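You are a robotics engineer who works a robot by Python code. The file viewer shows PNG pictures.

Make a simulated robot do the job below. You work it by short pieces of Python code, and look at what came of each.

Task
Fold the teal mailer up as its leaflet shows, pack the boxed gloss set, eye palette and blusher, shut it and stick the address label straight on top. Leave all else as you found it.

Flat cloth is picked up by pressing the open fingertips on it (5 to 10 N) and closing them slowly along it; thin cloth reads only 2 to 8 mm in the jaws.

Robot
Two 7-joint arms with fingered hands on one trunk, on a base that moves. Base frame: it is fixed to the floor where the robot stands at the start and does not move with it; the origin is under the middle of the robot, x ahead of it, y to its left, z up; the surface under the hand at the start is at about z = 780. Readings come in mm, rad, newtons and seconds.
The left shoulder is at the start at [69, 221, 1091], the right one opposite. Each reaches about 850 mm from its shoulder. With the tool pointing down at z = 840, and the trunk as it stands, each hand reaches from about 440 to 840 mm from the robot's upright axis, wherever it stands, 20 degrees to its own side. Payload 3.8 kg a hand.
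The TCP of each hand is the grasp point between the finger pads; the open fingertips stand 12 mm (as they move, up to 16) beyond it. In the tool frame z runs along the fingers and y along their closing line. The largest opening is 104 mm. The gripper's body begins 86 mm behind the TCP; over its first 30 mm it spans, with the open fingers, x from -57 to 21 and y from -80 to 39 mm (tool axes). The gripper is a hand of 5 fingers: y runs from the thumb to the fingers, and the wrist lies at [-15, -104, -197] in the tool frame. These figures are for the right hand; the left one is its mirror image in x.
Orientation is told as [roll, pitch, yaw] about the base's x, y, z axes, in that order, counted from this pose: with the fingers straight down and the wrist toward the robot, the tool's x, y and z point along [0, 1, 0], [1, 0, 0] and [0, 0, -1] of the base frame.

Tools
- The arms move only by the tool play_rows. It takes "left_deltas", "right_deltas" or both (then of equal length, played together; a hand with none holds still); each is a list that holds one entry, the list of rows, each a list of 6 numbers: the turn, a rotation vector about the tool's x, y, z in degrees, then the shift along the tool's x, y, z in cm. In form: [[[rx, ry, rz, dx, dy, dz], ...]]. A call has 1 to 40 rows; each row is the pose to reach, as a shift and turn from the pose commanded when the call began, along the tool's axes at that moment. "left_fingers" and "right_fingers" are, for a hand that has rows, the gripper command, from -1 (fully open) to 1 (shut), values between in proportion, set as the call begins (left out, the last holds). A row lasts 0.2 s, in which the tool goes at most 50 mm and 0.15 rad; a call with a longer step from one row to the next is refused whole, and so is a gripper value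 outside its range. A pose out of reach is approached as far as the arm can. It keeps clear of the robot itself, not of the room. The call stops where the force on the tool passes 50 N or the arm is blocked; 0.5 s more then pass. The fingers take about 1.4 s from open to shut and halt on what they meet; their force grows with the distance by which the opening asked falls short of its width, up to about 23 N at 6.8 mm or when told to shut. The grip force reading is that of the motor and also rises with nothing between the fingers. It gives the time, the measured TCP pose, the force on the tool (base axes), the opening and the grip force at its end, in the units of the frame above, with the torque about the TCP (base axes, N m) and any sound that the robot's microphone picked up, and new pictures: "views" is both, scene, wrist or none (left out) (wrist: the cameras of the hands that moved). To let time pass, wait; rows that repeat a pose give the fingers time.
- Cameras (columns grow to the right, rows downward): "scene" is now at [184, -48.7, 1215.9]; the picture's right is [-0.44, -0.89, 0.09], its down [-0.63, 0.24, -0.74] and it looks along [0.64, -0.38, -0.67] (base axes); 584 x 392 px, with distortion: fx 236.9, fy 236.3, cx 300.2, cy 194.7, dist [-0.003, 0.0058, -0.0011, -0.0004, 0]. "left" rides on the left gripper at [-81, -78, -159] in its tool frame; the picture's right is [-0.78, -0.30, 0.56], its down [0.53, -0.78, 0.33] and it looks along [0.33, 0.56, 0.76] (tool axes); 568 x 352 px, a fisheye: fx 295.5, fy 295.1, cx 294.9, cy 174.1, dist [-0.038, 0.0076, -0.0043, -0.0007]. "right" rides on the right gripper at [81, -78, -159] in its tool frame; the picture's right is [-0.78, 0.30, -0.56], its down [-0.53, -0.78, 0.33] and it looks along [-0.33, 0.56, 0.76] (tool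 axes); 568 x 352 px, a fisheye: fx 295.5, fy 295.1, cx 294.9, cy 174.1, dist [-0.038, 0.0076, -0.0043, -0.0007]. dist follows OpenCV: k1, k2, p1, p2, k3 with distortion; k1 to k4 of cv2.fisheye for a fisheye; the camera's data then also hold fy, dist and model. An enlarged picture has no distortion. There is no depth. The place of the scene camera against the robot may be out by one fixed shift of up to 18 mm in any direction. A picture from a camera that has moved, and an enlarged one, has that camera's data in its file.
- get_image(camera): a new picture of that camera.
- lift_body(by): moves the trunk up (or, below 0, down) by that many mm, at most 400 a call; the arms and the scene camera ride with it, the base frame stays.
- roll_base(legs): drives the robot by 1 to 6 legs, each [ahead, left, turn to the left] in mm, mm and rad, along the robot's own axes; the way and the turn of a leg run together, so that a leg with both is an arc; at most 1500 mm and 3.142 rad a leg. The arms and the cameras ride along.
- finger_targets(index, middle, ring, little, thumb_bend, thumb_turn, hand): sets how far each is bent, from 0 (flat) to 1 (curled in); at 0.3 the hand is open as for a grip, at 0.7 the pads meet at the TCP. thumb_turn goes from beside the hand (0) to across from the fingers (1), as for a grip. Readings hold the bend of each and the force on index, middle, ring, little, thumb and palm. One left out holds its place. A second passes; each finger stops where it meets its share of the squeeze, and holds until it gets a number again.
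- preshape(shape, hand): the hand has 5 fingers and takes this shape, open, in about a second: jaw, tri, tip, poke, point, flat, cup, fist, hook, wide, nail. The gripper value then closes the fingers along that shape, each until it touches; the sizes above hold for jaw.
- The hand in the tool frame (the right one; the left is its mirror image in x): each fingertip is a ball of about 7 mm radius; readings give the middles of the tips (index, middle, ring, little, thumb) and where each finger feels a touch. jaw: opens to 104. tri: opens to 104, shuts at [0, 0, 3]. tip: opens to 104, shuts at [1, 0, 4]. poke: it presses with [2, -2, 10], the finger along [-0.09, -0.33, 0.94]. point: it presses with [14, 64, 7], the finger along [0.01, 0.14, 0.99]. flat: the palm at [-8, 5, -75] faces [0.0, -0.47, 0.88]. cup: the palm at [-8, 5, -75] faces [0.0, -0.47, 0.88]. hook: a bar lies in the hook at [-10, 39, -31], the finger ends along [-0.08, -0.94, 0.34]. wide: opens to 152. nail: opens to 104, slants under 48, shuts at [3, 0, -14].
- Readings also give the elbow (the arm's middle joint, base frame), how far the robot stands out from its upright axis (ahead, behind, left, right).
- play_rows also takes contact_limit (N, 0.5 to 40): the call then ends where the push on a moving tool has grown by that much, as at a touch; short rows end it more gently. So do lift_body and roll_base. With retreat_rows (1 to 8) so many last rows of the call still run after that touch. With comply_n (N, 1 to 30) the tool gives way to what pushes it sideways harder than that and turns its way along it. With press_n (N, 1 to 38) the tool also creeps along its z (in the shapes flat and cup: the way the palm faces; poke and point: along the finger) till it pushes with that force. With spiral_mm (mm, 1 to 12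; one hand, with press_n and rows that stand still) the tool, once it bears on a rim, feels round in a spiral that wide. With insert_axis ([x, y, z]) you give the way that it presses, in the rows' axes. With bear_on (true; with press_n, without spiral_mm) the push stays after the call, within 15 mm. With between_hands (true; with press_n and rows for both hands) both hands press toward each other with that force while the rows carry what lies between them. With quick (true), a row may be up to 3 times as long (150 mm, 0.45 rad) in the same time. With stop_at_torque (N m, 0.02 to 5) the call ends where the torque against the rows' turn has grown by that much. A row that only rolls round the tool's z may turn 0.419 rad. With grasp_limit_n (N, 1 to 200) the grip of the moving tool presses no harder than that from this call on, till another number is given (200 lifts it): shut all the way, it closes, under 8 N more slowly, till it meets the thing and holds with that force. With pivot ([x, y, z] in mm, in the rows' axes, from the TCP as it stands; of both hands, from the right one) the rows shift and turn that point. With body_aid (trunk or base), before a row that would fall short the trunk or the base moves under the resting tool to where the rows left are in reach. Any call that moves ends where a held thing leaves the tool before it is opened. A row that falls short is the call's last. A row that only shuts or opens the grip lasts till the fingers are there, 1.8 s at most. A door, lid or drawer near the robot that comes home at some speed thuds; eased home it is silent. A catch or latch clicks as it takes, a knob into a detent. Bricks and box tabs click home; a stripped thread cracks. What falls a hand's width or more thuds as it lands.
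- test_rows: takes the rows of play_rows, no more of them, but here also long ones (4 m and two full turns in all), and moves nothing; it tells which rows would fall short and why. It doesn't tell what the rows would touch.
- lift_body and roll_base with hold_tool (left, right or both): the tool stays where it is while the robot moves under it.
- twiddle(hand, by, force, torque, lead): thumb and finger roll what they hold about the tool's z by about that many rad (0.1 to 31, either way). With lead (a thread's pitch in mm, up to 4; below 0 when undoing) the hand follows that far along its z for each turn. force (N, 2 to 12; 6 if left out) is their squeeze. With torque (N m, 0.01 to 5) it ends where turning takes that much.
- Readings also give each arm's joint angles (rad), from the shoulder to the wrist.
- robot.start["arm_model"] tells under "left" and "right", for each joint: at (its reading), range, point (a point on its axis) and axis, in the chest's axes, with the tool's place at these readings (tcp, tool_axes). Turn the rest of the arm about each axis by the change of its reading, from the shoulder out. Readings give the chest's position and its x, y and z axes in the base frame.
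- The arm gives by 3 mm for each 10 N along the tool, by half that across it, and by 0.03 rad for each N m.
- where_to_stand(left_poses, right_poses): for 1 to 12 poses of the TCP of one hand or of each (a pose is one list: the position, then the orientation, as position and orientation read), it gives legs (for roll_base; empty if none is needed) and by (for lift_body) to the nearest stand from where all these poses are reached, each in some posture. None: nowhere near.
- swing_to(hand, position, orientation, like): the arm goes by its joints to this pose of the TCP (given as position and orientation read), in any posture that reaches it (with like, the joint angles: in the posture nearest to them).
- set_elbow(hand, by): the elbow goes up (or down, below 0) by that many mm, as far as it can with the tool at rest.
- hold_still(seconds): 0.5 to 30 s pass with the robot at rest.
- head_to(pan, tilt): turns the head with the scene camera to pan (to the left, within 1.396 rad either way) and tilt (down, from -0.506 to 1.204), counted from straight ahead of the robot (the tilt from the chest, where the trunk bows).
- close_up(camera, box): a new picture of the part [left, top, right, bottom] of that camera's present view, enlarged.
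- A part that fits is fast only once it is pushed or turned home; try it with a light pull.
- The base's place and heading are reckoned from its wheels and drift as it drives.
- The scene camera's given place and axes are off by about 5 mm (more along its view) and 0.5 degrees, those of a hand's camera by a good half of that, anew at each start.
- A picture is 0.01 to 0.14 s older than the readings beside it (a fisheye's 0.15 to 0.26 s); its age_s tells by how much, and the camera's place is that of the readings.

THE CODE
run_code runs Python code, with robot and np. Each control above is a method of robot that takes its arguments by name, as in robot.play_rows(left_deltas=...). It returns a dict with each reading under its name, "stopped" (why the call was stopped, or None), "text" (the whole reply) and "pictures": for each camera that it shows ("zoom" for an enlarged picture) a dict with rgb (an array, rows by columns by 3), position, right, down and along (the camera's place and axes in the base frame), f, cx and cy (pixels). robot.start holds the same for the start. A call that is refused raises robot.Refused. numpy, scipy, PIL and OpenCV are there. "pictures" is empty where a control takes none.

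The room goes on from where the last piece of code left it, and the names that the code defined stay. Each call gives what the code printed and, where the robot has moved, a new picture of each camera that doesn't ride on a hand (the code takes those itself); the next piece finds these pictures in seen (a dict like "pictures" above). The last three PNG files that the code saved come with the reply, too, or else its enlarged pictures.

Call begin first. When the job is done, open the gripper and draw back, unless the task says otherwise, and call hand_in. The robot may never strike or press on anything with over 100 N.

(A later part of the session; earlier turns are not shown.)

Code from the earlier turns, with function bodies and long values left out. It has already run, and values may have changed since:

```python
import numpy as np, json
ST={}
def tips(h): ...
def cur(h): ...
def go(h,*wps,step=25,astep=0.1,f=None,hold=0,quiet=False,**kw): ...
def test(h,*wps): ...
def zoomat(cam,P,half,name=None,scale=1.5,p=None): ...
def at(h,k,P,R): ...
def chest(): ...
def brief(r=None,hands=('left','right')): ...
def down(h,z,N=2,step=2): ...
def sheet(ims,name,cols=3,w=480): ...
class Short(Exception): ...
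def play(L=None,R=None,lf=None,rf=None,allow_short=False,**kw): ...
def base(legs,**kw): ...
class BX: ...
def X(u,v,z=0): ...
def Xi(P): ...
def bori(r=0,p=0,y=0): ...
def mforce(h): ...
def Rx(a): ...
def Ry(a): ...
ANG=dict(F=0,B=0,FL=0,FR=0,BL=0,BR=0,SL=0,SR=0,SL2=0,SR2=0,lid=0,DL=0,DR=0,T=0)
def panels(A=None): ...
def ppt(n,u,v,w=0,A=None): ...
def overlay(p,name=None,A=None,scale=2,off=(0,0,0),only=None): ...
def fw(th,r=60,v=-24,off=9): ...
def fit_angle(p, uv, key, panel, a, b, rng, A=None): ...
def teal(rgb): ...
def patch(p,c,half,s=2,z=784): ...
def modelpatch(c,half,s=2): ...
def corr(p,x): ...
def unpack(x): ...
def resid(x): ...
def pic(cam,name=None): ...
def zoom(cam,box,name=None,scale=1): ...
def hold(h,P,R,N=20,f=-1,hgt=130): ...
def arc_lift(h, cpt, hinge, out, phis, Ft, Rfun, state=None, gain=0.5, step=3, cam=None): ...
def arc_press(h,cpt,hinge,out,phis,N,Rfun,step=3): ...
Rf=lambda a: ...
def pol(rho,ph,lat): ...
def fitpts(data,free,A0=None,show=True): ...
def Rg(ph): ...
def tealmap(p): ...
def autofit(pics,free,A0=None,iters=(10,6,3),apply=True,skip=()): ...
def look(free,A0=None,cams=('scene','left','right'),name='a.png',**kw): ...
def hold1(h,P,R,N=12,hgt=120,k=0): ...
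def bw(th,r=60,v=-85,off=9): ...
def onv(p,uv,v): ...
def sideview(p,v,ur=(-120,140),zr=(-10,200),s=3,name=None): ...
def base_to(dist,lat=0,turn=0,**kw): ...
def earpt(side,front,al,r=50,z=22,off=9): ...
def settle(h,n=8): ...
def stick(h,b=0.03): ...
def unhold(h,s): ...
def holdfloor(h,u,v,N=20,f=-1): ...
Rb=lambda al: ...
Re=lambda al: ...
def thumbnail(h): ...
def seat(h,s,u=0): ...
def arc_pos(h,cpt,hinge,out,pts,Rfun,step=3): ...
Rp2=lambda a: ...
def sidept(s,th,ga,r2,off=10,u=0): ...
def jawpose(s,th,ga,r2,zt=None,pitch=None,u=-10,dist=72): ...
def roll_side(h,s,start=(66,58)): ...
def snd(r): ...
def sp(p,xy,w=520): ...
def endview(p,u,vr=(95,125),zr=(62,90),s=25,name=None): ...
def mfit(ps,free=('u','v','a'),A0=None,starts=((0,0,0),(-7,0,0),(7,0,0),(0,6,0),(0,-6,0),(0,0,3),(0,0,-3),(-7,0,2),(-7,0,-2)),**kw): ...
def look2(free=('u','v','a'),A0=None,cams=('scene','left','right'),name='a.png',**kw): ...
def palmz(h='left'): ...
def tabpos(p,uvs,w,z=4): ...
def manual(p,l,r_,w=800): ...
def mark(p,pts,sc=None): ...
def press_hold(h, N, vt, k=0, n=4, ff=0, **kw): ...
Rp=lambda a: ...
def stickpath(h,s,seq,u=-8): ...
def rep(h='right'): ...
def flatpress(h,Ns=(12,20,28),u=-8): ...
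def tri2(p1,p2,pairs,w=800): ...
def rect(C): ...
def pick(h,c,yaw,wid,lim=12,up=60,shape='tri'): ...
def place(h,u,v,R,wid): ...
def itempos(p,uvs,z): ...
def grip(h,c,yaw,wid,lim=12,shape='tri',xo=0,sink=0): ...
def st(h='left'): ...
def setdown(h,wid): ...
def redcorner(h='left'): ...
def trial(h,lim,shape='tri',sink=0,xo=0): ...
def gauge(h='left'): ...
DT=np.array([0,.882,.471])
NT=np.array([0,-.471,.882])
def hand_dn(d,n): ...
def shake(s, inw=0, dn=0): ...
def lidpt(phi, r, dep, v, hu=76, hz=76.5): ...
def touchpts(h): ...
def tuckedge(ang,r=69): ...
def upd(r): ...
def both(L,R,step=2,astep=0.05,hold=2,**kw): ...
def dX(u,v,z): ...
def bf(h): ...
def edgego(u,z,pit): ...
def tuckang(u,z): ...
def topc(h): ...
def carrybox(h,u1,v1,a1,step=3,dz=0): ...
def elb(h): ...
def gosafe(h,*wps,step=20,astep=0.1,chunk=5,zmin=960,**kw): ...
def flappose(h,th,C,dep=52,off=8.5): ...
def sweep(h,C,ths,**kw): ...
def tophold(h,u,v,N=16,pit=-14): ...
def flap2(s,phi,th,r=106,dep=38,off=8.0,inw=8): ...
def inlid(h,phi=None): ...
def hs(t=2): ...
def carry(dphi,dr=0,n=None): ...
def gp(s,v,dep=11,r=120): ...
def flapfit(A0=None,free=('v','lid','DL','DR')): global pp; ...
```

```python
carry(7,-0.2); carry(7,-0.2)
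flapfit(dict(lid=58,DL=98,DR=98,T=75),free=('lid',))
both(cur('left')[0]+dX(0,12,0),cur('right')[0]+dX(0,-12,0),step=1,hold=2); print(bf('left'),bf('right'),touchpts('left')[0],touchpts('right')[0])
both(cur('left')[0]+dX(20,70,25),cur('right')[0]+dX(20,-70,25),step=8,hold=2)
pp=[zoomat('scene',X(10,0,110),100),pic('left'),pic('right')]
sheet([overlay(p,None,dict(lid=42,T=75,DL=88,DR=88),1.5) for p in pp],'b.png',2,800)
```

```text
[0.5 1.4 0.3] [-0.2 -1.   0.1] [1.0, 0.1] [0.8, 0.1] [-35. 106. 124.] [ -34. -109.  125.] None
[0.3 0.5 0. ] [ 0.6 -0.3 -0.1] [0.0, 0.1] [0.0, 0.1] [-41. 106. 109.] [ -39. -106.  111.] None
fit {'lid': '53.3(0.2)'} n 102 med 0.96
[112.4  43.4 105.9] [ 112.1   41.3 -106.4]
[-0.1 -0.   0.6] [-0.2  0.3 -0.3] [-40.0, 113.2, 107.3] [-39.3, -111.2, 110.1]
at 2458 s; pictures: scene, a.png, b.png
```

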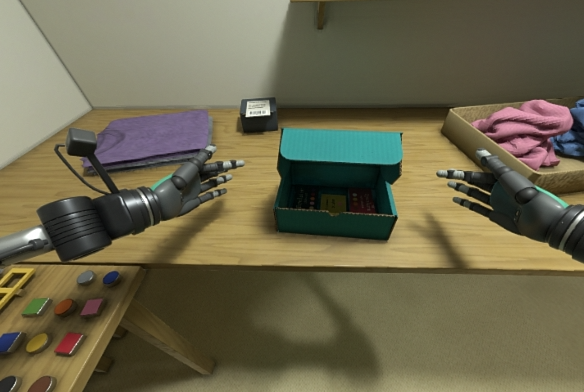

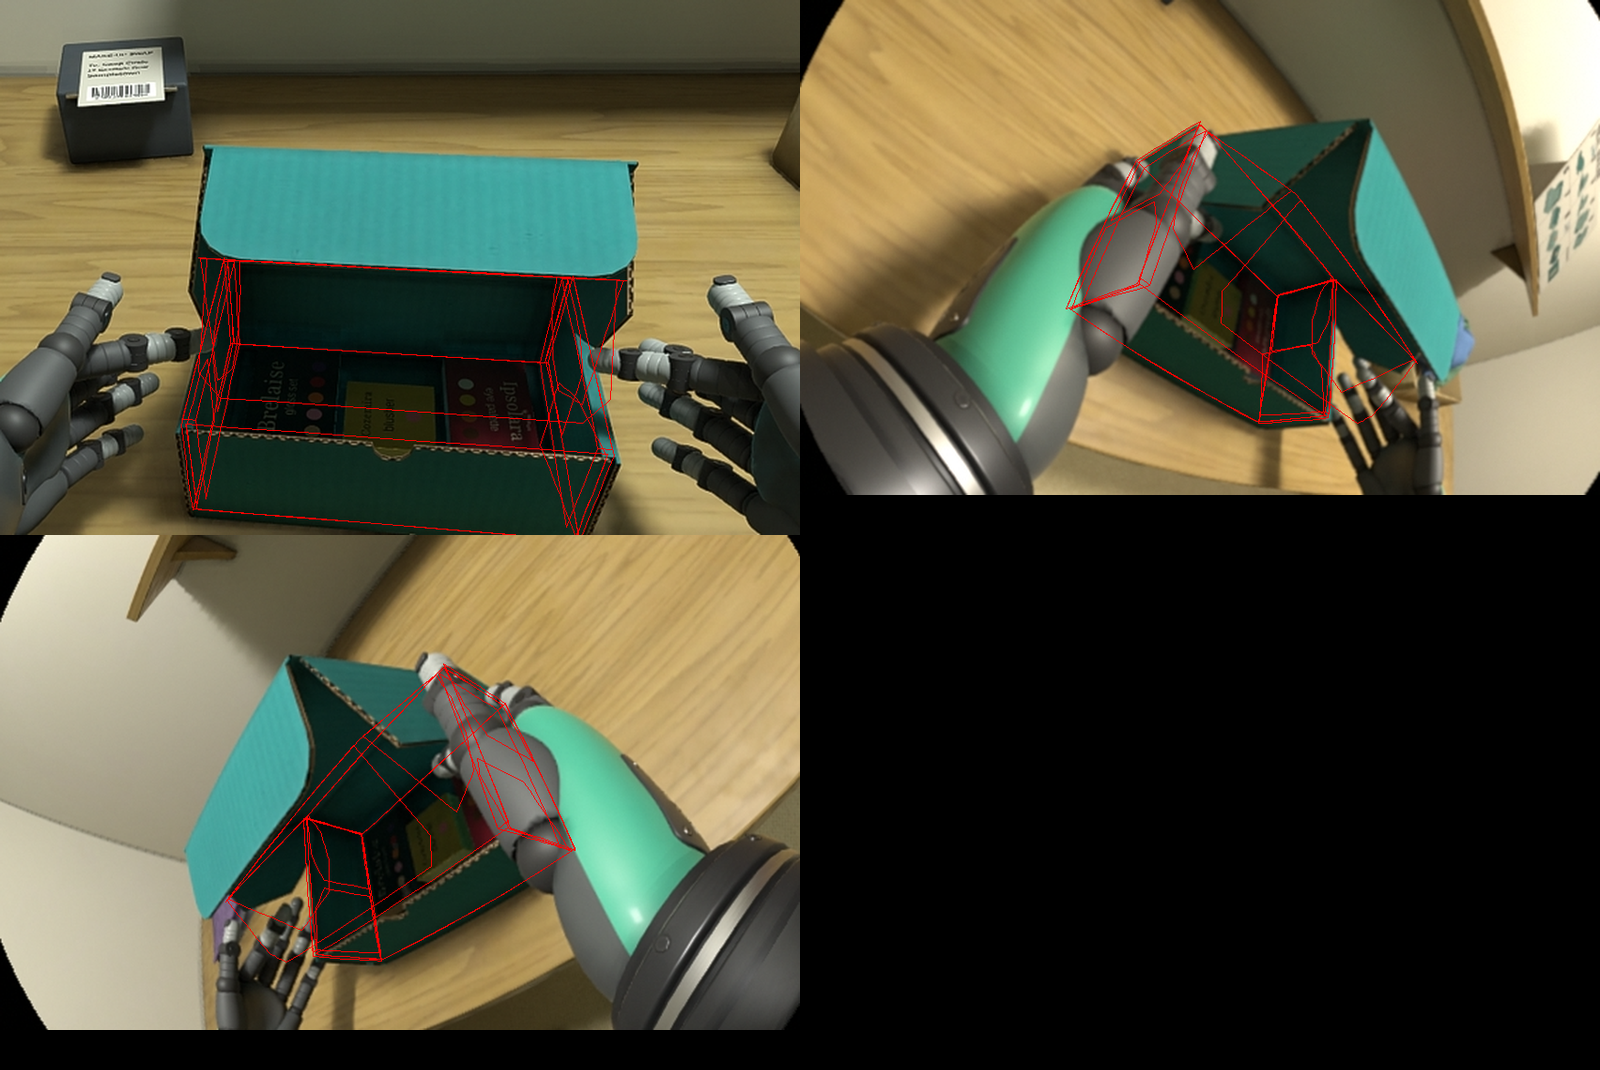

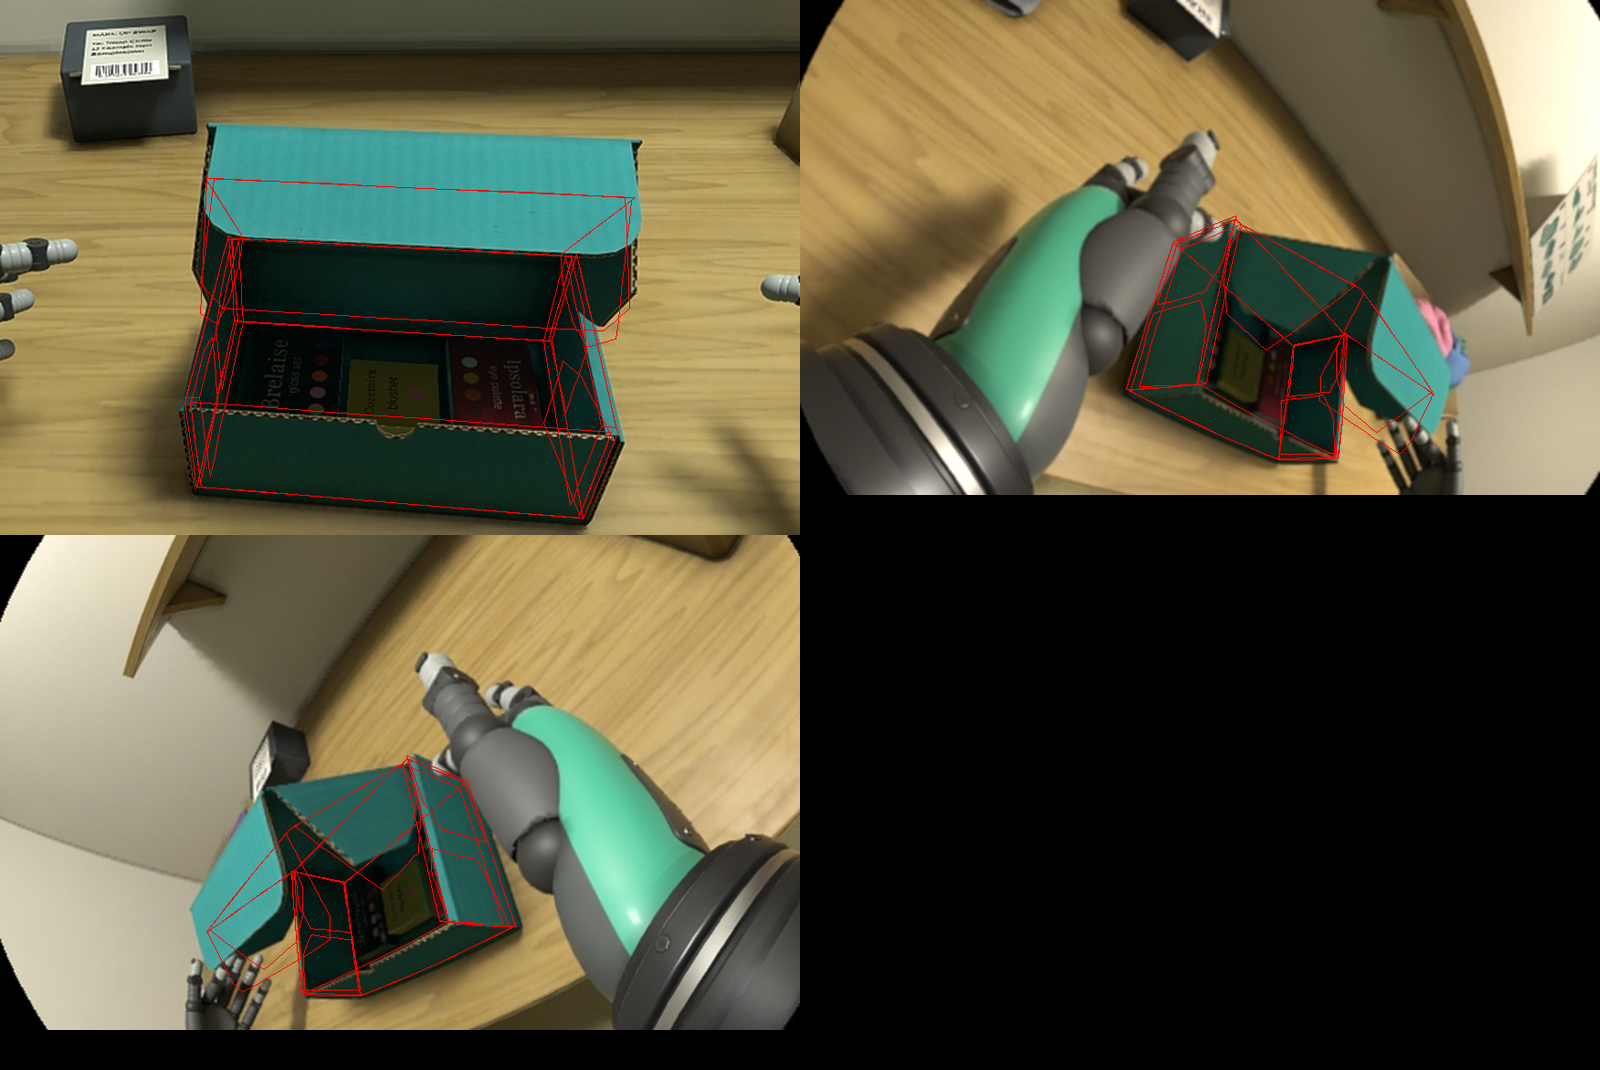

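```python
A=autofit(pp,['v','a','lid','DL','DR'],dict(lid=31,T=75,DL=85,DR=85),iters=(5,3,2),skip=('T',)); ANG['T']=75
sheet([overlay(p,None,None,1.5) for p in pp],'b.png',2,800)
z=[zoomat('scene',X(45,105,85),28),zoomat('scene',X(45,-105,85),28),zoomat('left',X(45,105,85),50),zoomat('right',X(45,-105,85),50)]
sheet(z,'a.png',2,700)
```

```text
fit {'v': '114.5(0.4)', 'a': '-7.0(0.3)', 'lid': '30.7(0.1)', 'DL': '85.4(1.3)', 'DR': '85.6(1.2)'} n 155 med 0.58
at 2458 s; pictures: b.png, a.png
```

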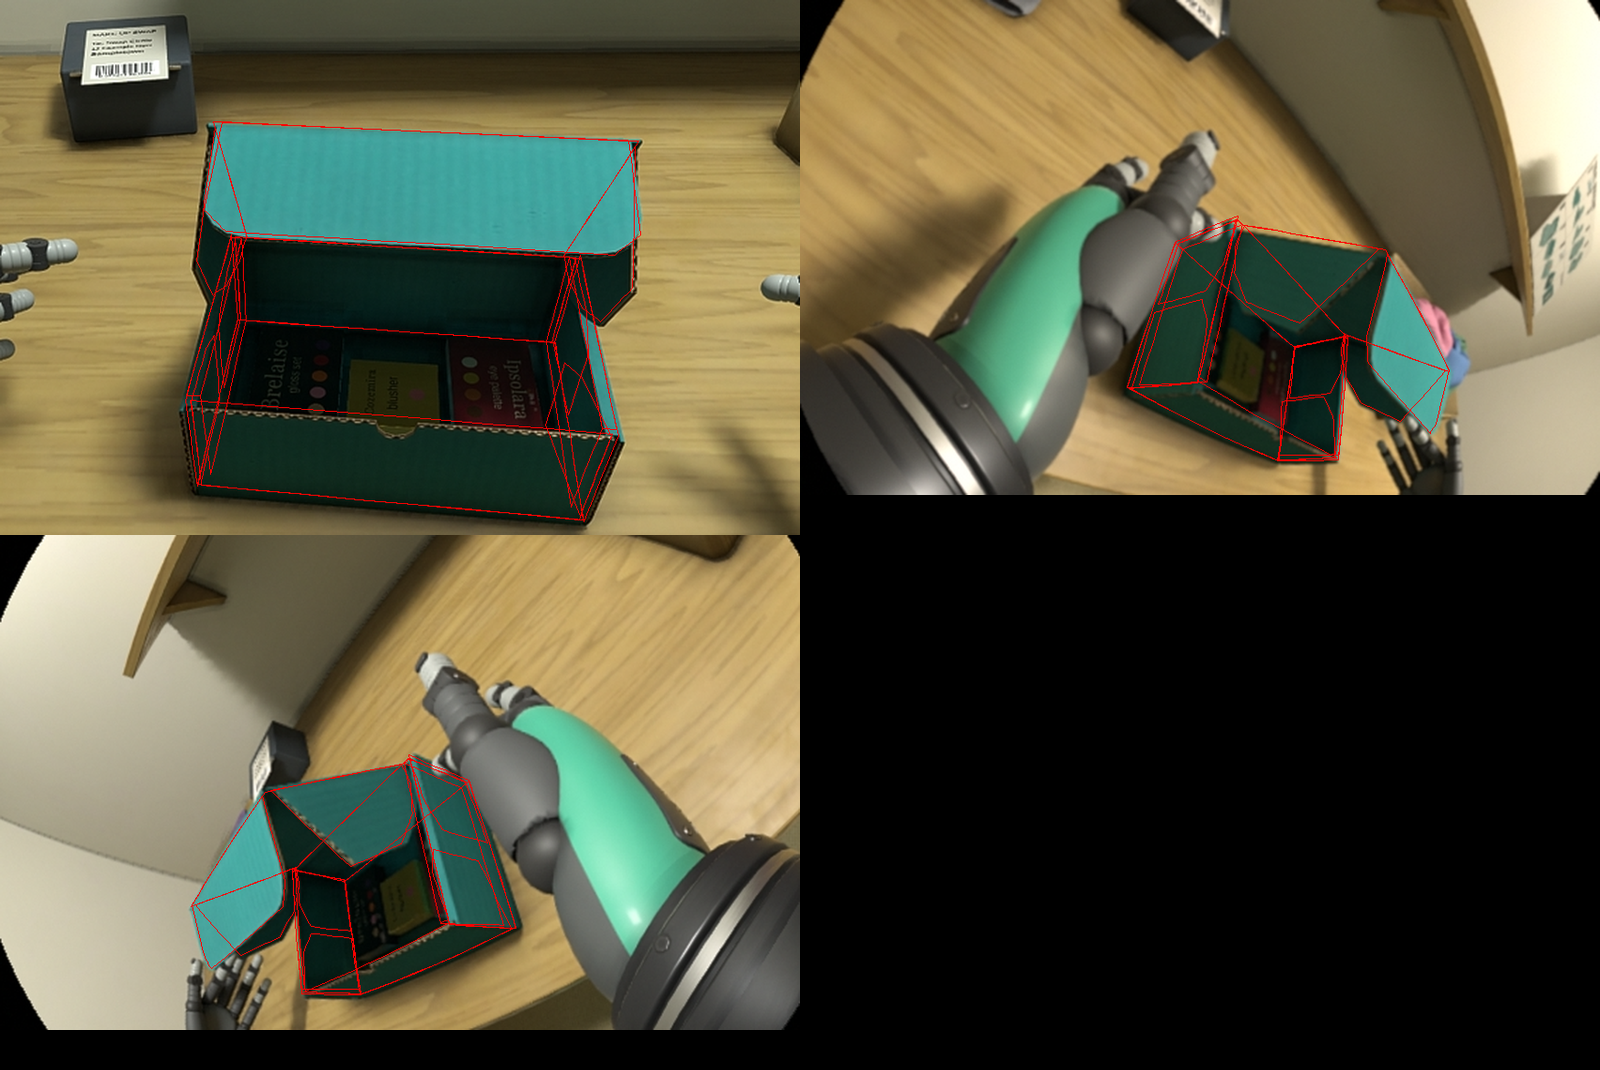

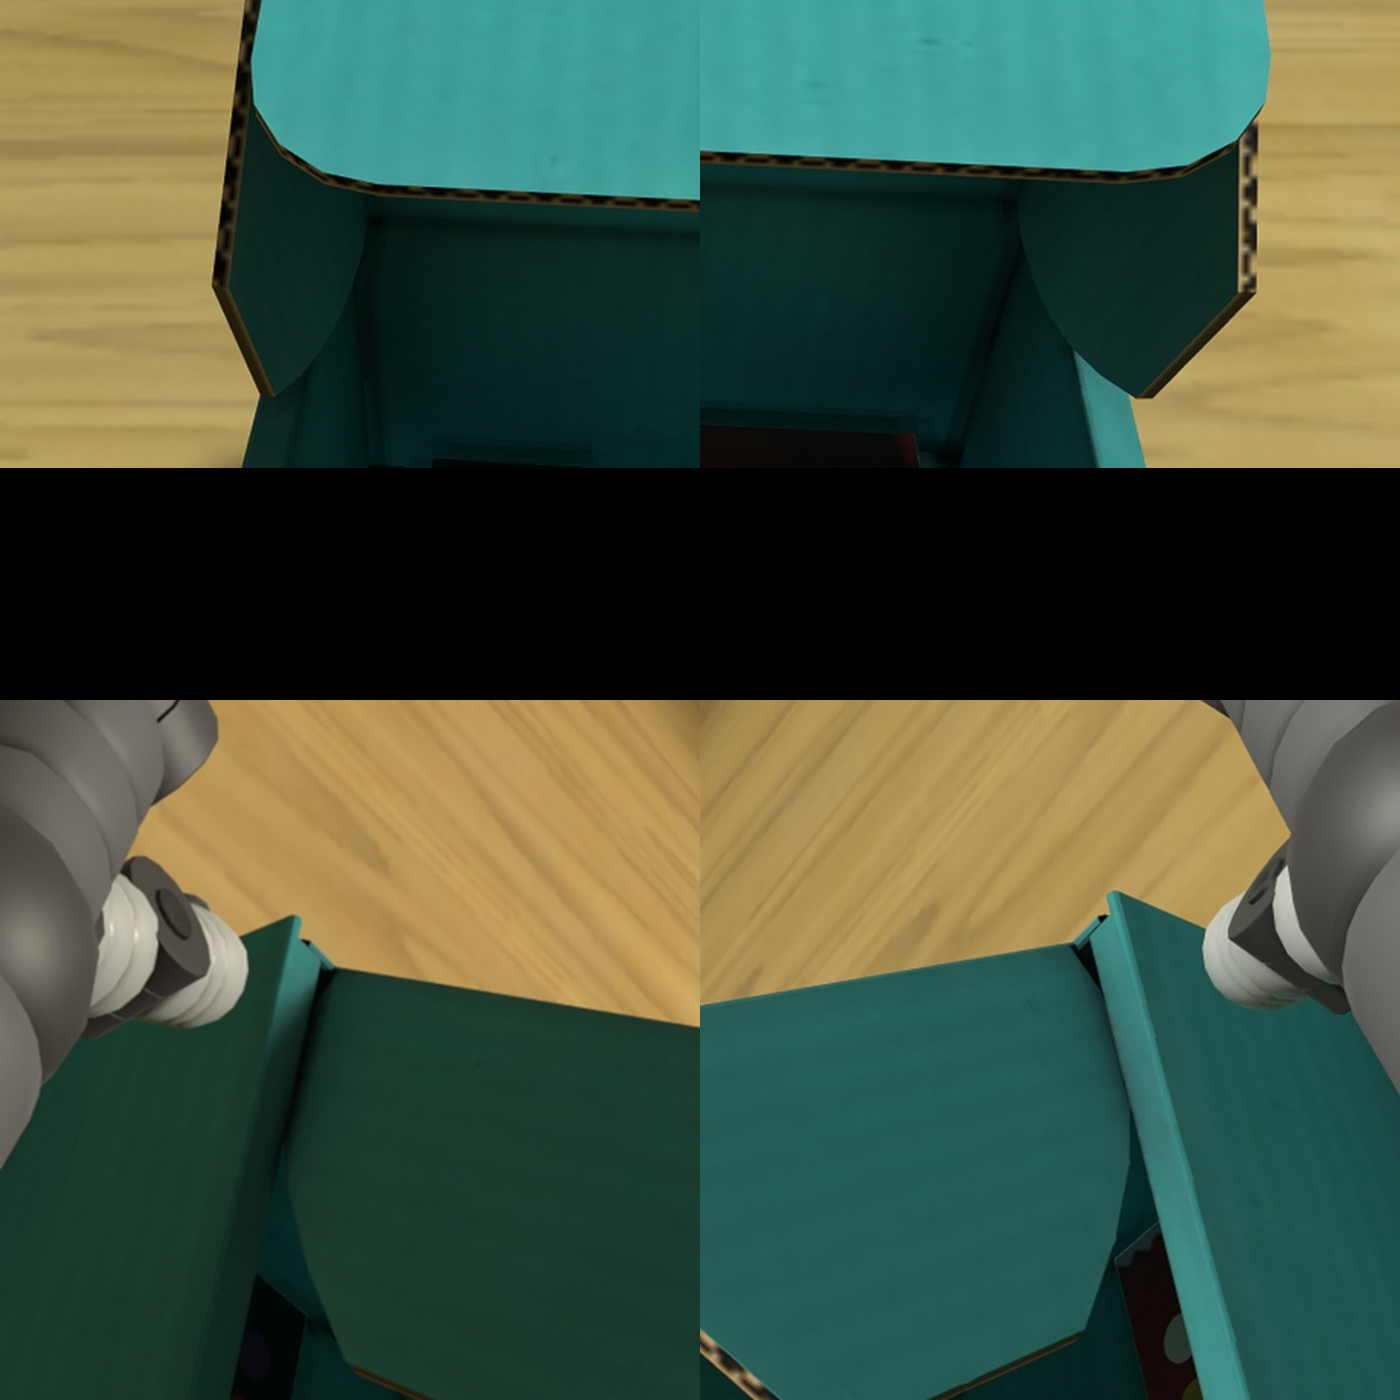

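```python
print(np.round(elb('left')),np.round(elb('right')))
gosafe('left',(X(-60,290,230),bori(0,-25,-40)),zmin=950)
gosafe('right',(X(-80,-250,220),bori(0,-22,45)),zmin=900)
upd(robot.preshape(shape='flat',hand='right')); settle('right')
upd(robot.preshape(shape='flat',hand='left')); upd(robot.finger_targets(index=0.32,middle=0.36,ring=0.34,little=0.2,hand='left')); settle('left')
t=np.array(ST['left_fingertips']); print(t,t@DT,t@NT)
base_to(705,0)
def hookpose(beta,v=-15,du=0,dz=0):
    R=bori(0,beta-28,0); c=37.7*DT-41.7*NT+[11,0,0]
    return (X(76.5+du,v,79+dz)-R@c,R)
RK=bori(0,-16,42)
test('left',hookpose(27,dz=60),hookpose(27),hookpose(-10))
test('right',at('right',2,X(20,-20,230),RK),at('right',2,X(-50,-20,105),RK),at('right',2,X(-110,-20,120),RK),at('right',2,X(-78,-20,88),RK))
```

```text
[-510.  674. 1036.] [-615. -343. 1046.]
left elbow [-502.  675. 1059.] [1.122, 1.478, -0.635, 1.913, 1.995, -0.819, -0.433]
right elbow [-611. -343. 1067.] [-0.342, 1.536, 0.82, 2.087, 1.951, -0.801, -0.326]
[[ -5.9  57.    2.4]
 [ 10.6  52.1   3.5]
 [ 27.8  54.5   0.7]
 [ 49.4  62.  -22.8]
 [-39.6  56.4 -47. ]] [51.4044 47.6007 48.3987 43.9452 27.6078] [-24.7302 -21.4521 -25.0521 -49.3116 -68.0184]
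t=2477 stop=
 left p=[-194.7  411.3 1010.3] o=[ -0.2 -24.6 -49. ] F=[ 0.4 -0.6  0.3] open=45.8 ff=[0.0, 0.0, 0.0, 0.0, 0.1, 0.0]
 right p=[-304.2 -119.5 1002.8] o=[ -0.  -21.9  35.5] F=[0.3 0.6 0.2] open=0.0 ff=[0.1, 0.1, 0.0, 0.0, 0.0, 0.0]
base [-775.9  201.2    0. ] -7.28 [628.0, 362.0, 575.0, 579.0]
every row is in reach
left fingertips at the last pose, as now bent (base frame): [[688.0, -175.0, 845.0], [691.0, -158.0, 841.0], [697.0, -142.0, 846.0], [698.0, -119.0, 869.0], [646.0, -195.0, 884.0]]
every row is in reach
right fingertips at the last pose, as now bent (base frame): [[516.0, -61.0, 863.0], [535.0, -78.0, 866.0], [533.0, -102.0, 867.0], [519.0, -131.0, 874.0], [466.0, -49.0, 878.0]]
at 2477 s; pictures: scene
```

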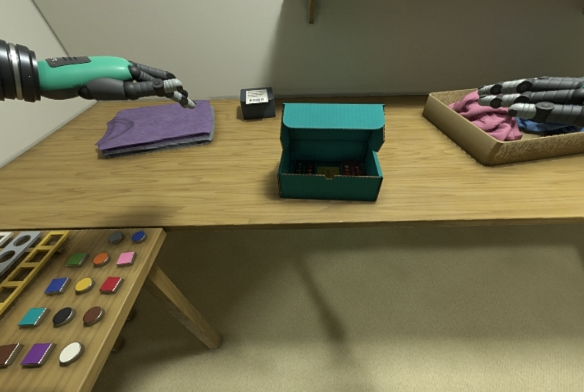

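```python
go('left',(X(-40,260,170),bori(0,-30,-65)),step=20,quiet=True); print(np.round(elb('left')))
pp=[zoomat('scene',X(10,0,100),85),pic('left'),pic('right')]
A=autofit(pp,['u','v','a','lid'],iters=(6,3,2),skip=('T',))
sheet([overlay(p,None,None,1.5) for p in pp],'b.png',2,800)
def creasepose(phi,dz=0,v=0): 
    return at('right',2,X(*(lidpt(phi,147,0,v,hu=75.5,hz=77.5)+[15,0,6+dz])),RK)
go('right',at('right',2,X(-40,-100,260),RK),creasepose(31,30),step=20,quiet=True)
go('right',creasepose(31,4),step=4,hold=1,quiet=True)
for ph in (35,40,45,50,56):
    go('right',creasepose(ph),step=2,hold=2,quiet=True); f=bf('right'); print(ph,f,ST['right_finger forces'],touchpts('right')[1:4])
    if f[2]>6: break
pp=[zoomat('scene',X(10,0,100),85),pic('left'),pic('right')]
sheet([overlay(p,None,dict(lid=ph),1.5) for p in pp],'a.png',2,800)
```

```text
[-445.  582.  993.]
fit {'u': '-81.8(1.2)', 'v': '115.7(0.3)', 'a': '-7.5(0.5)', 'lid': '28.9(0.4)'} n 179 med 0.64
35 [0.1 0.2 1.1] [0.0, 1.0, 0.0, 0.1, 0.0, 0.0] [[-6.7, 23.4, 197.9], None, None]
40 [ 0.2 -0.2  1.6] [0.0, 1.9, 0.1, 0.1, 0.1, 0.0] [[-19.3, 19.3, 189.3], None, None]
45 [ 0.3 -0.   1.4] [0.0, 1.6, 0.0, 0.1, 0.0, 0.1] [[-26.4, 21.7, 183.3], None, None]
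50 [0.7 0.3 1.2] [0.0, 1.2, 0.0, 0.1, 0.0, 0.1] [[-34.0, 21.8, 172.9], None, None]
56 [ 1.  -0.7  1.5] [0.0, 1.7, 0.0, 0.0, 0.0, 0.0] [[-43.8, 23.0, 159.8], None, None]
at 2494 s; pictures: scene, b.png, a.png
```

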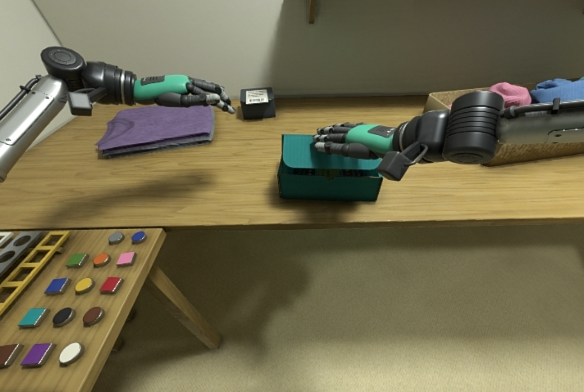

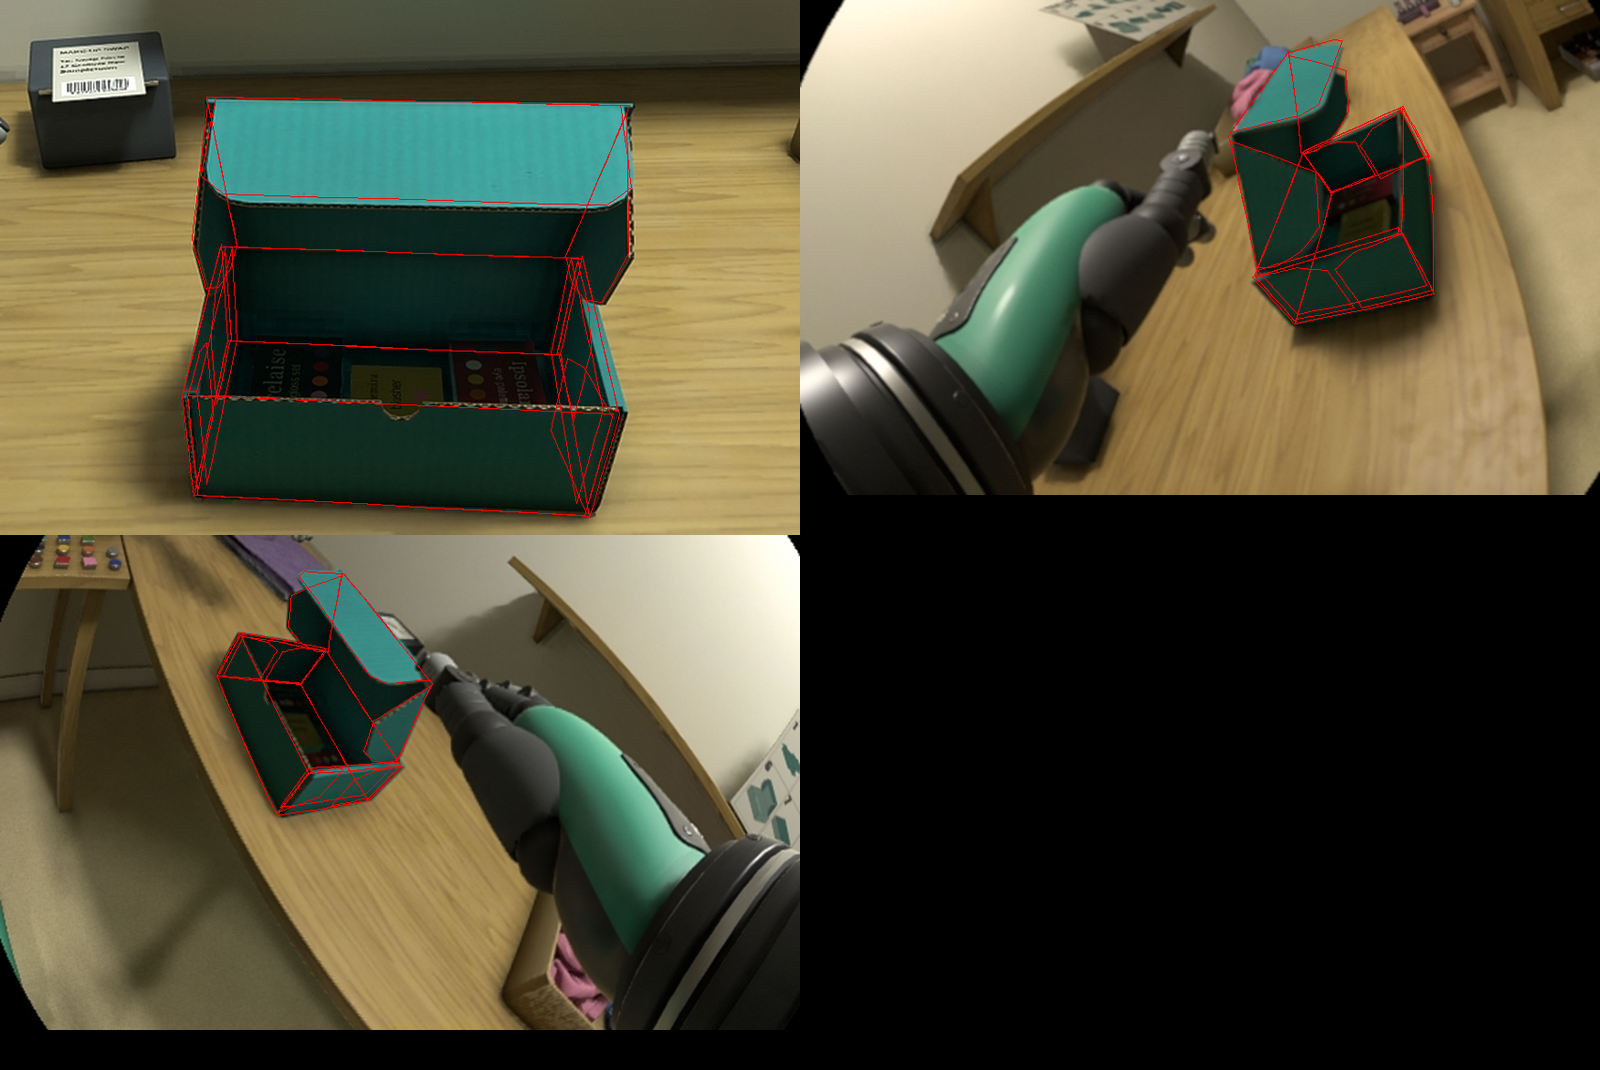

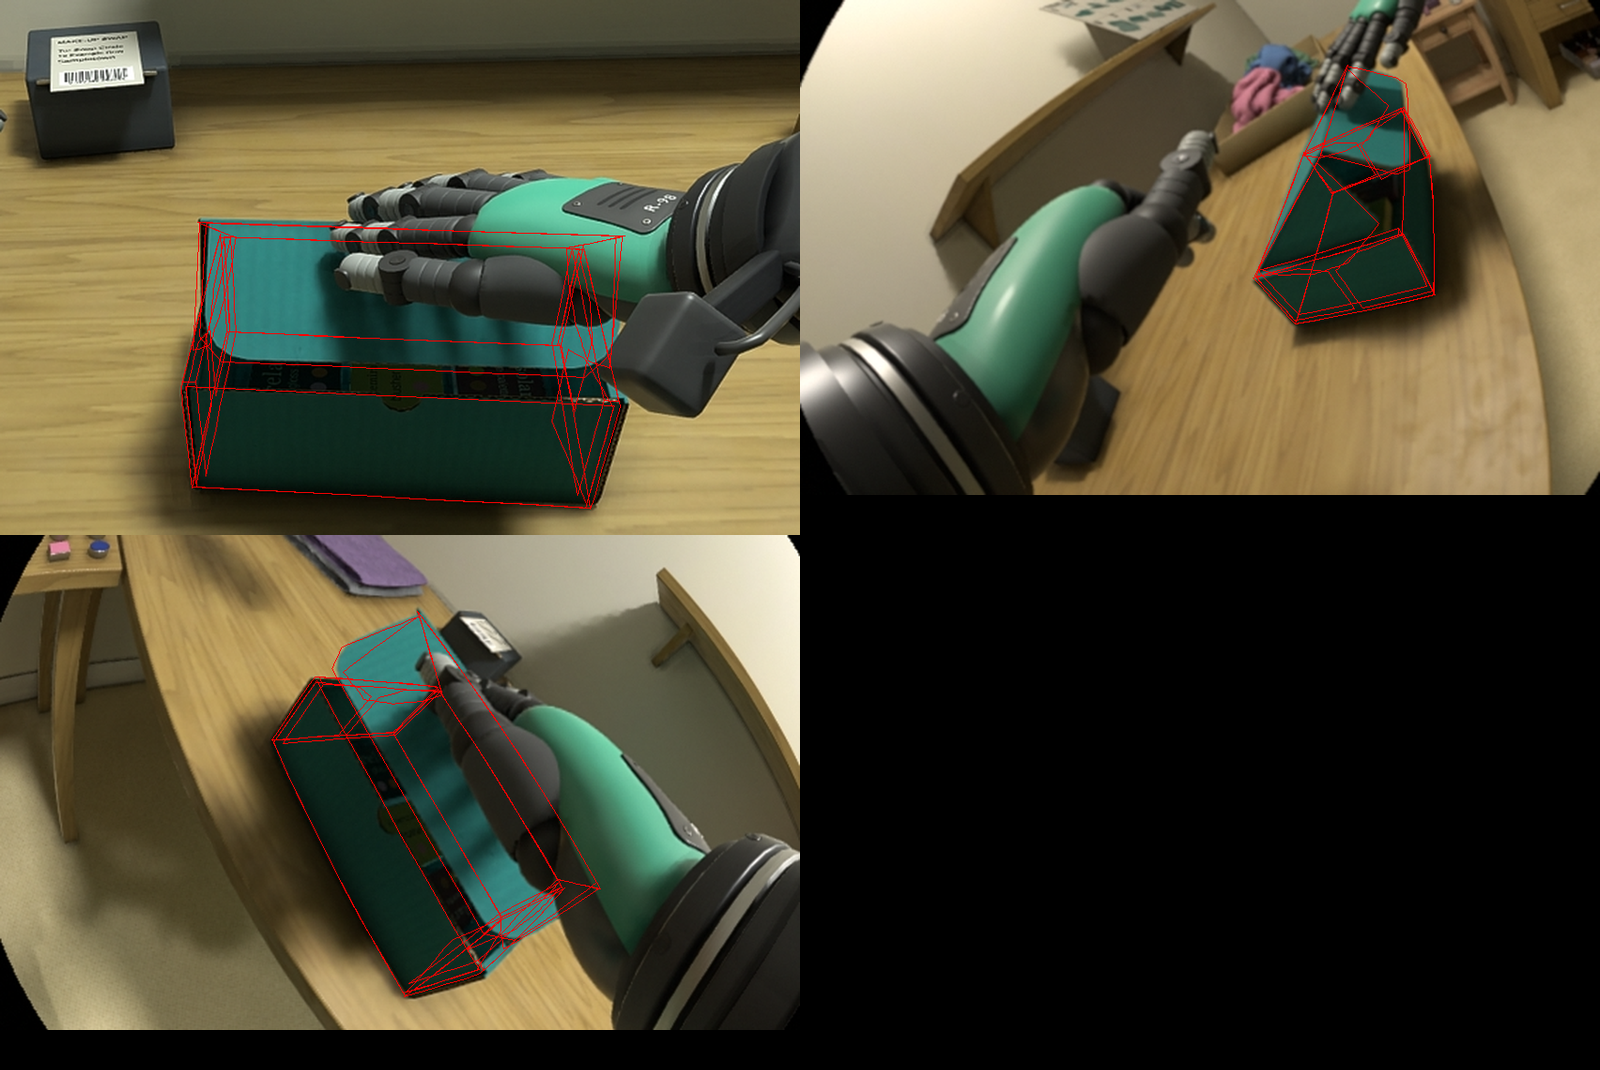

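```python
for ph in (62,68,74,80):
    go('right',creasepose(ph),step=2,hold=2,quiet=True); f=bf('right'); print(ph,f,ST['right_finger forces'],touchpts('right')[1:4])
    if f[2]>6: break
for k in range(6):
    upd(robot.hold_still(seconds=5)); print(ST['clock'],bf('right'),ST['right_finger forces'][:4])
pp=[zoomat('scene',X(0,0,70),75),pic('left'),pic('right')]
sheet([overlay(p,None,dict(lid=ph),1.5) for p in pp],'a.png',2,800)
```

```text
62 [0.6 0.6 1.4] [0.0, 1.4, 0.0, 0.0, 0.1, 0.1] [[-49.6, 24.6, 147.2], None, None]
68 [ 0.4 -0.1  1.1] [0.1, 1.5, 0.0, 0.0, 0.0, 0.0] [[-56.7, 22.3, 131.5], None, None]
74 [0.  0.  1.3] [0.0, 1.3, 0.0, 0.0, 0.0, 0.1] [[-60.2, 24.5, 118.5], None, None]
80 [ 0.9 -0.1  1. ] [0.0, 1.3, 0.0, 0.0, 0.0, 0.0] [[-61.9, 24.4, 107.5], None, None]
2508.5 [0.3 0.1 1. ] [0.0, 0.5, 0.0, 0.0]
2513.5 [0.1 0.1 0.3] [0.1, 0.8, 0.1, 0.1]
2518.5 [0.1 0.1 0.7] [0.0, 0.1, 0.0, 0.1]
2523.5 [ 0.3 -0.1  0.6] [0.1, 0.3, 0.1, 0.0]
2528.5 [0.1 0.  0.5] [0.0, 1.2, 0.0, 0.1]
2533.5 [0.3 0.1 0.8] [0.0, 0.0, 0.0, 0.0]
at 2534 s; pictures: scene, a.png
```

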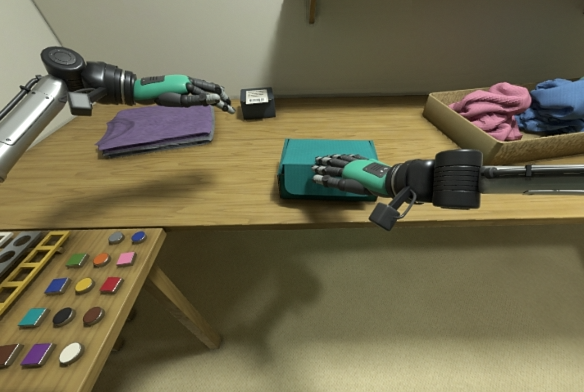

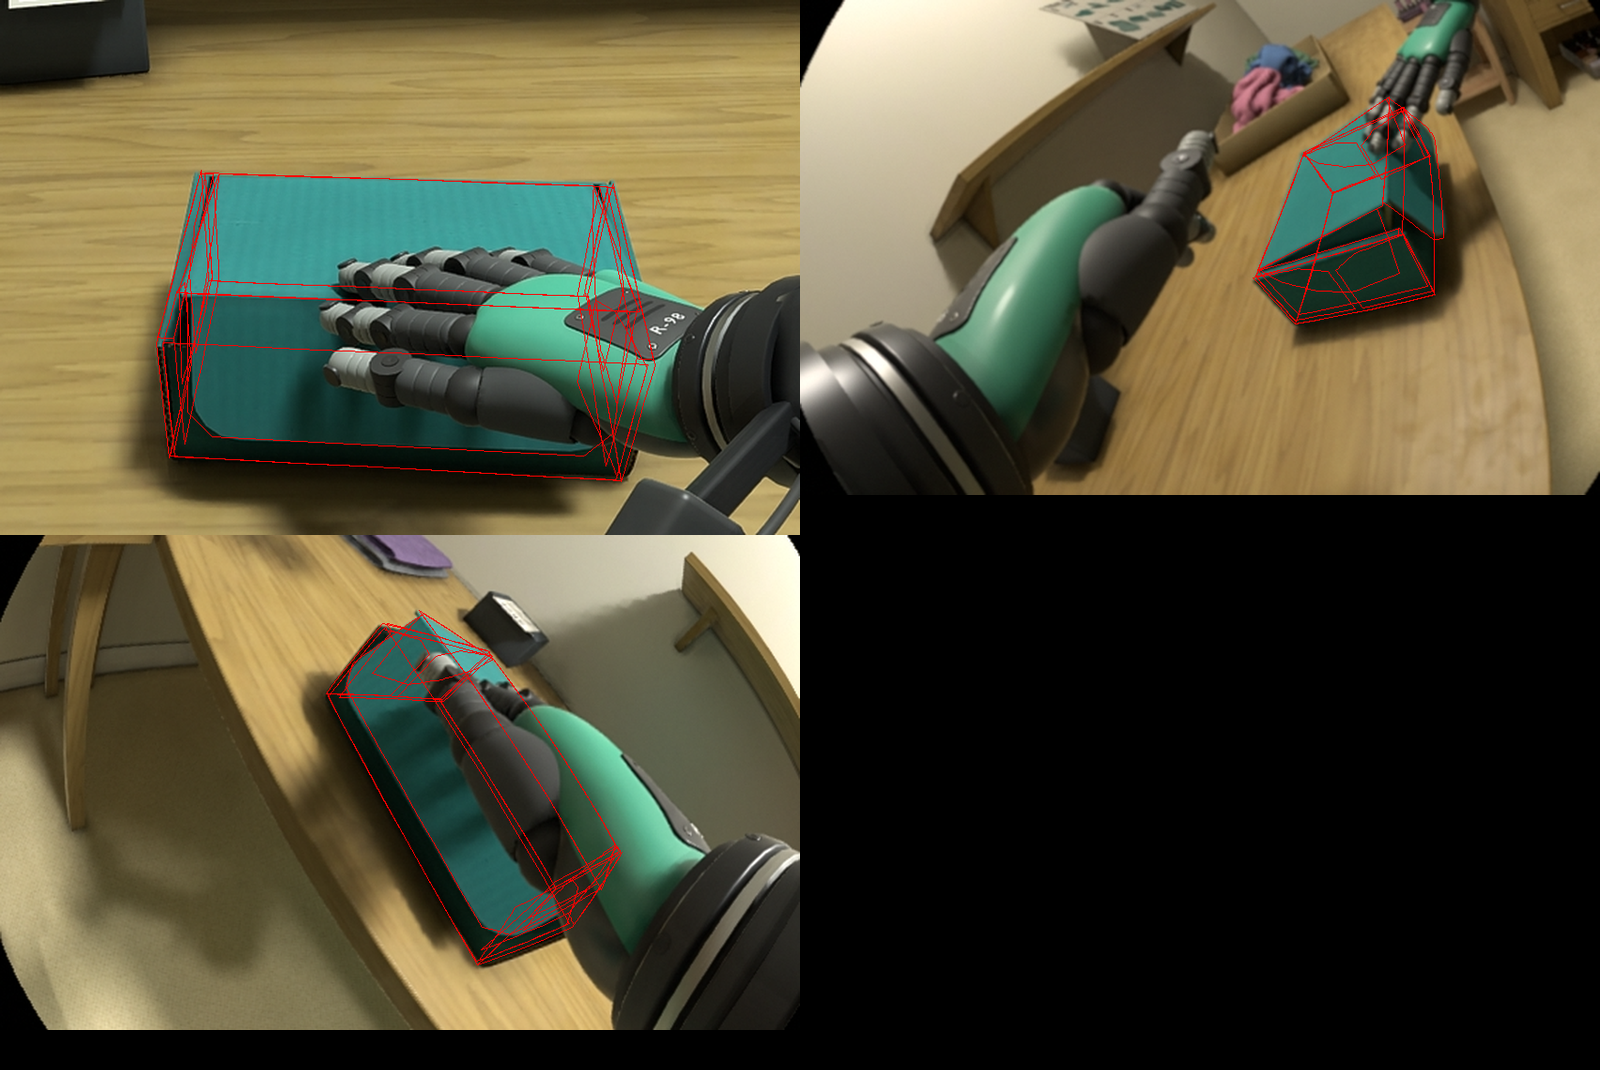

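```python
go('right',creasepose(70),creasepose(60),creasepose(52),step=2,hold=1,quiet=True)
go('right',creasepose(48,20),at('right',2,X(-140,-90,170),RK),step=10,quiet=True,hold=3)
pp=[zoomat('scene',X(0,0,80),75),pic('left'),pic('right')]
A=autofit(pp,['u','v','a','lid','T'],dict(lid=62,T=75),iters=(6,3,2))
sheet([overlay(p,None,None,1.5) for p in pp],'a.png',2,800)
print(np.round(Xi(ppt('lid',298,0)),1),np.round(Xi(ppt('T',367,0)),1))
```

```text
fit {'u': '-82.0(0.4)', 'v': '115.7(0.4)', 'a': '-6.3(0.4)', 'lid': '65.4(0.8)', 'T': '77.1(2.8)'} n 109 med 0.10
[-58.4   0.  138.3] [-100.1    0.    83.4]
at 2546 s; pictures: scene, a.png
```

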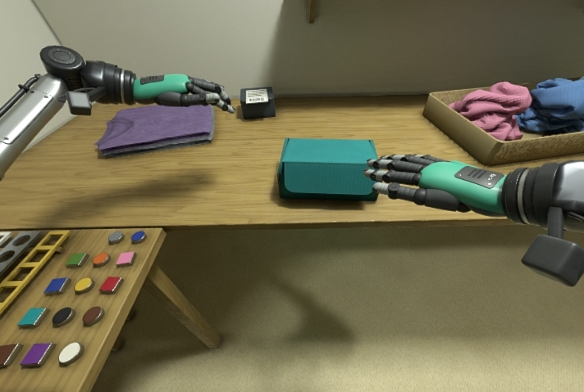

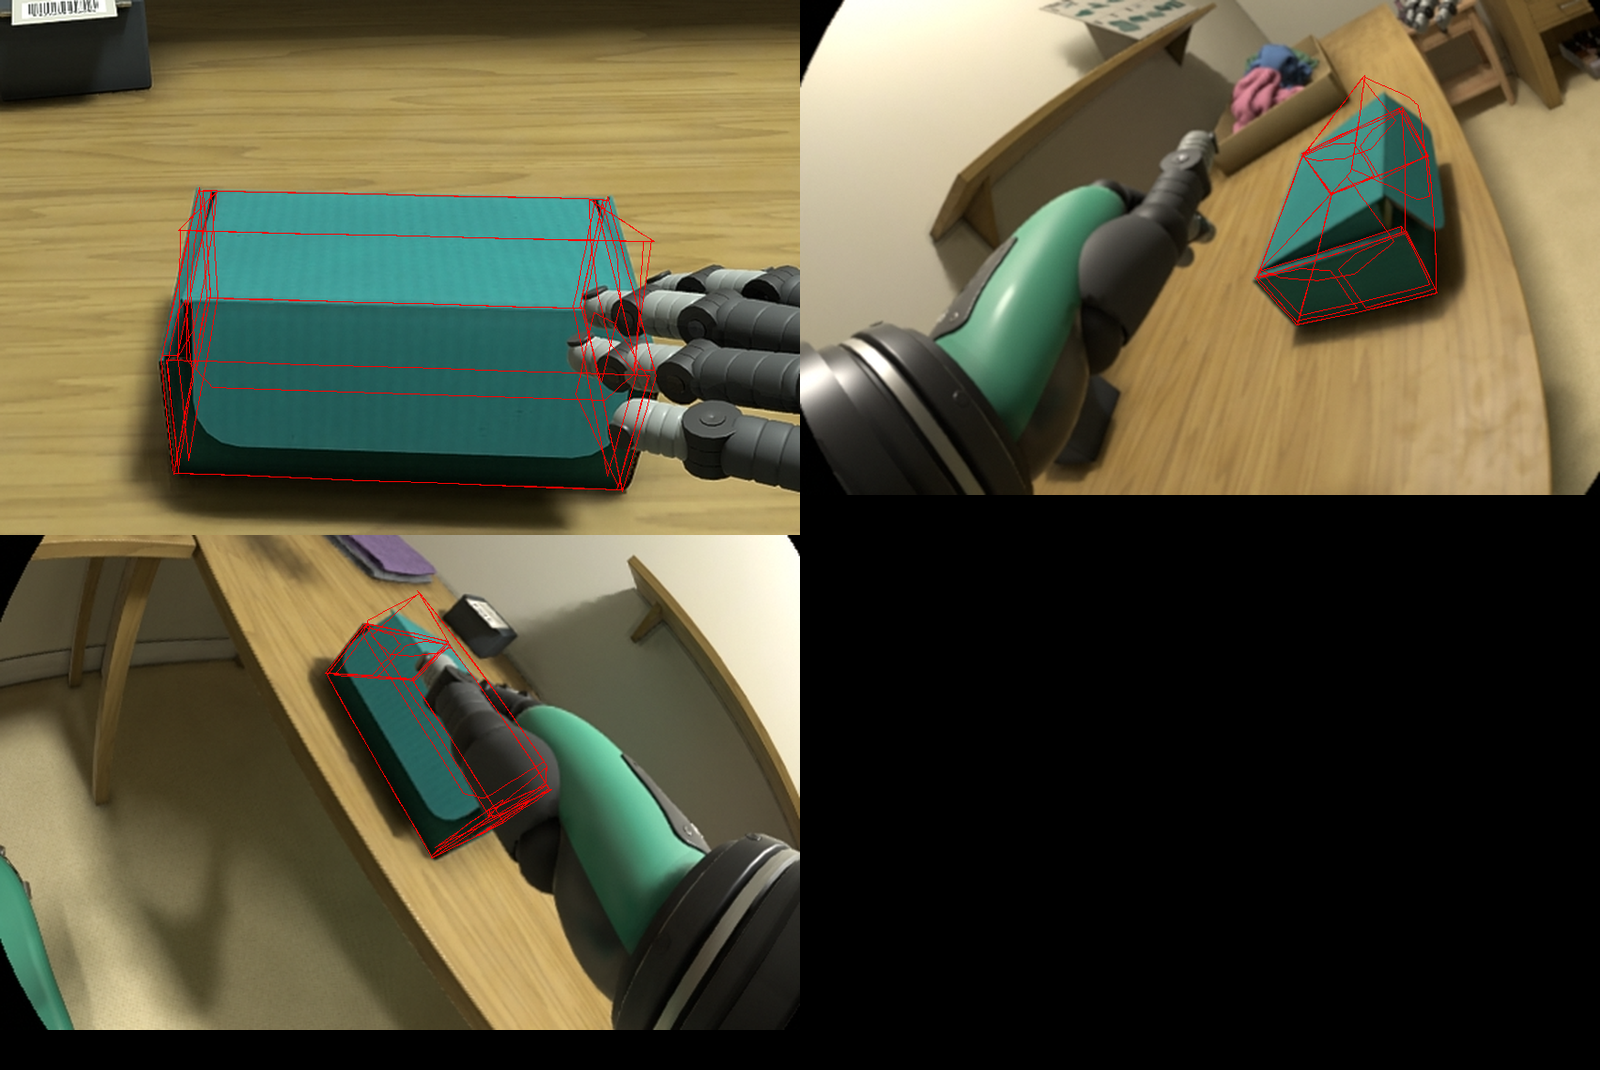

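```python
BX.a=np.radians(-7.2); ANG.update(DL=88,DR=88)
A=autofit(pp,['lid','T'],dict(lid=78,T=75),iters=(3,2))
Et=Xi(ppt('T',367,0)); print(np.round(Xi(ppt('lid',298,0)),1),np.round(Et,1))
sheet([overlay(p,None,None,1.5) for p in pp],'b.png',2,800)
RU=bori(0,-20,42)
go('right',at('right',2,X(-140,-20,90),RU),at('right',2,X(-128,-20,28),RU),step=12,quiet=True)
go('right',at('right',2,X(Et[0]+5,-20,26),RU),step=3,hold=2,contact_limit=2,quiet=True); print(np.round(Xi(tips('right')),1),np.round(elb('right')))
pp=[zoomat('left',X(-85,0,50),60),zoomat('right',X(-85,0,50),120)]
sheet(pp,'a.png',2,800)
```

```text
fit {'lid': '78.0(0.3)', 'T': '75.8(1.0)'} n 186 med 0.34
[-68.3  -0.  107.6] [-98.5   0.   45.6]
[[-125.2   11.7   21.2]
 [-101.3    3.7   23.6]
 [ -92.7  -19.3   25.8]
 [ -96.7  -52.3   30.7]
 [-177.     4.    33.8]] [-532. -246. 1104.]
at 2553 s; pictures: scene, b.png, a.png
```

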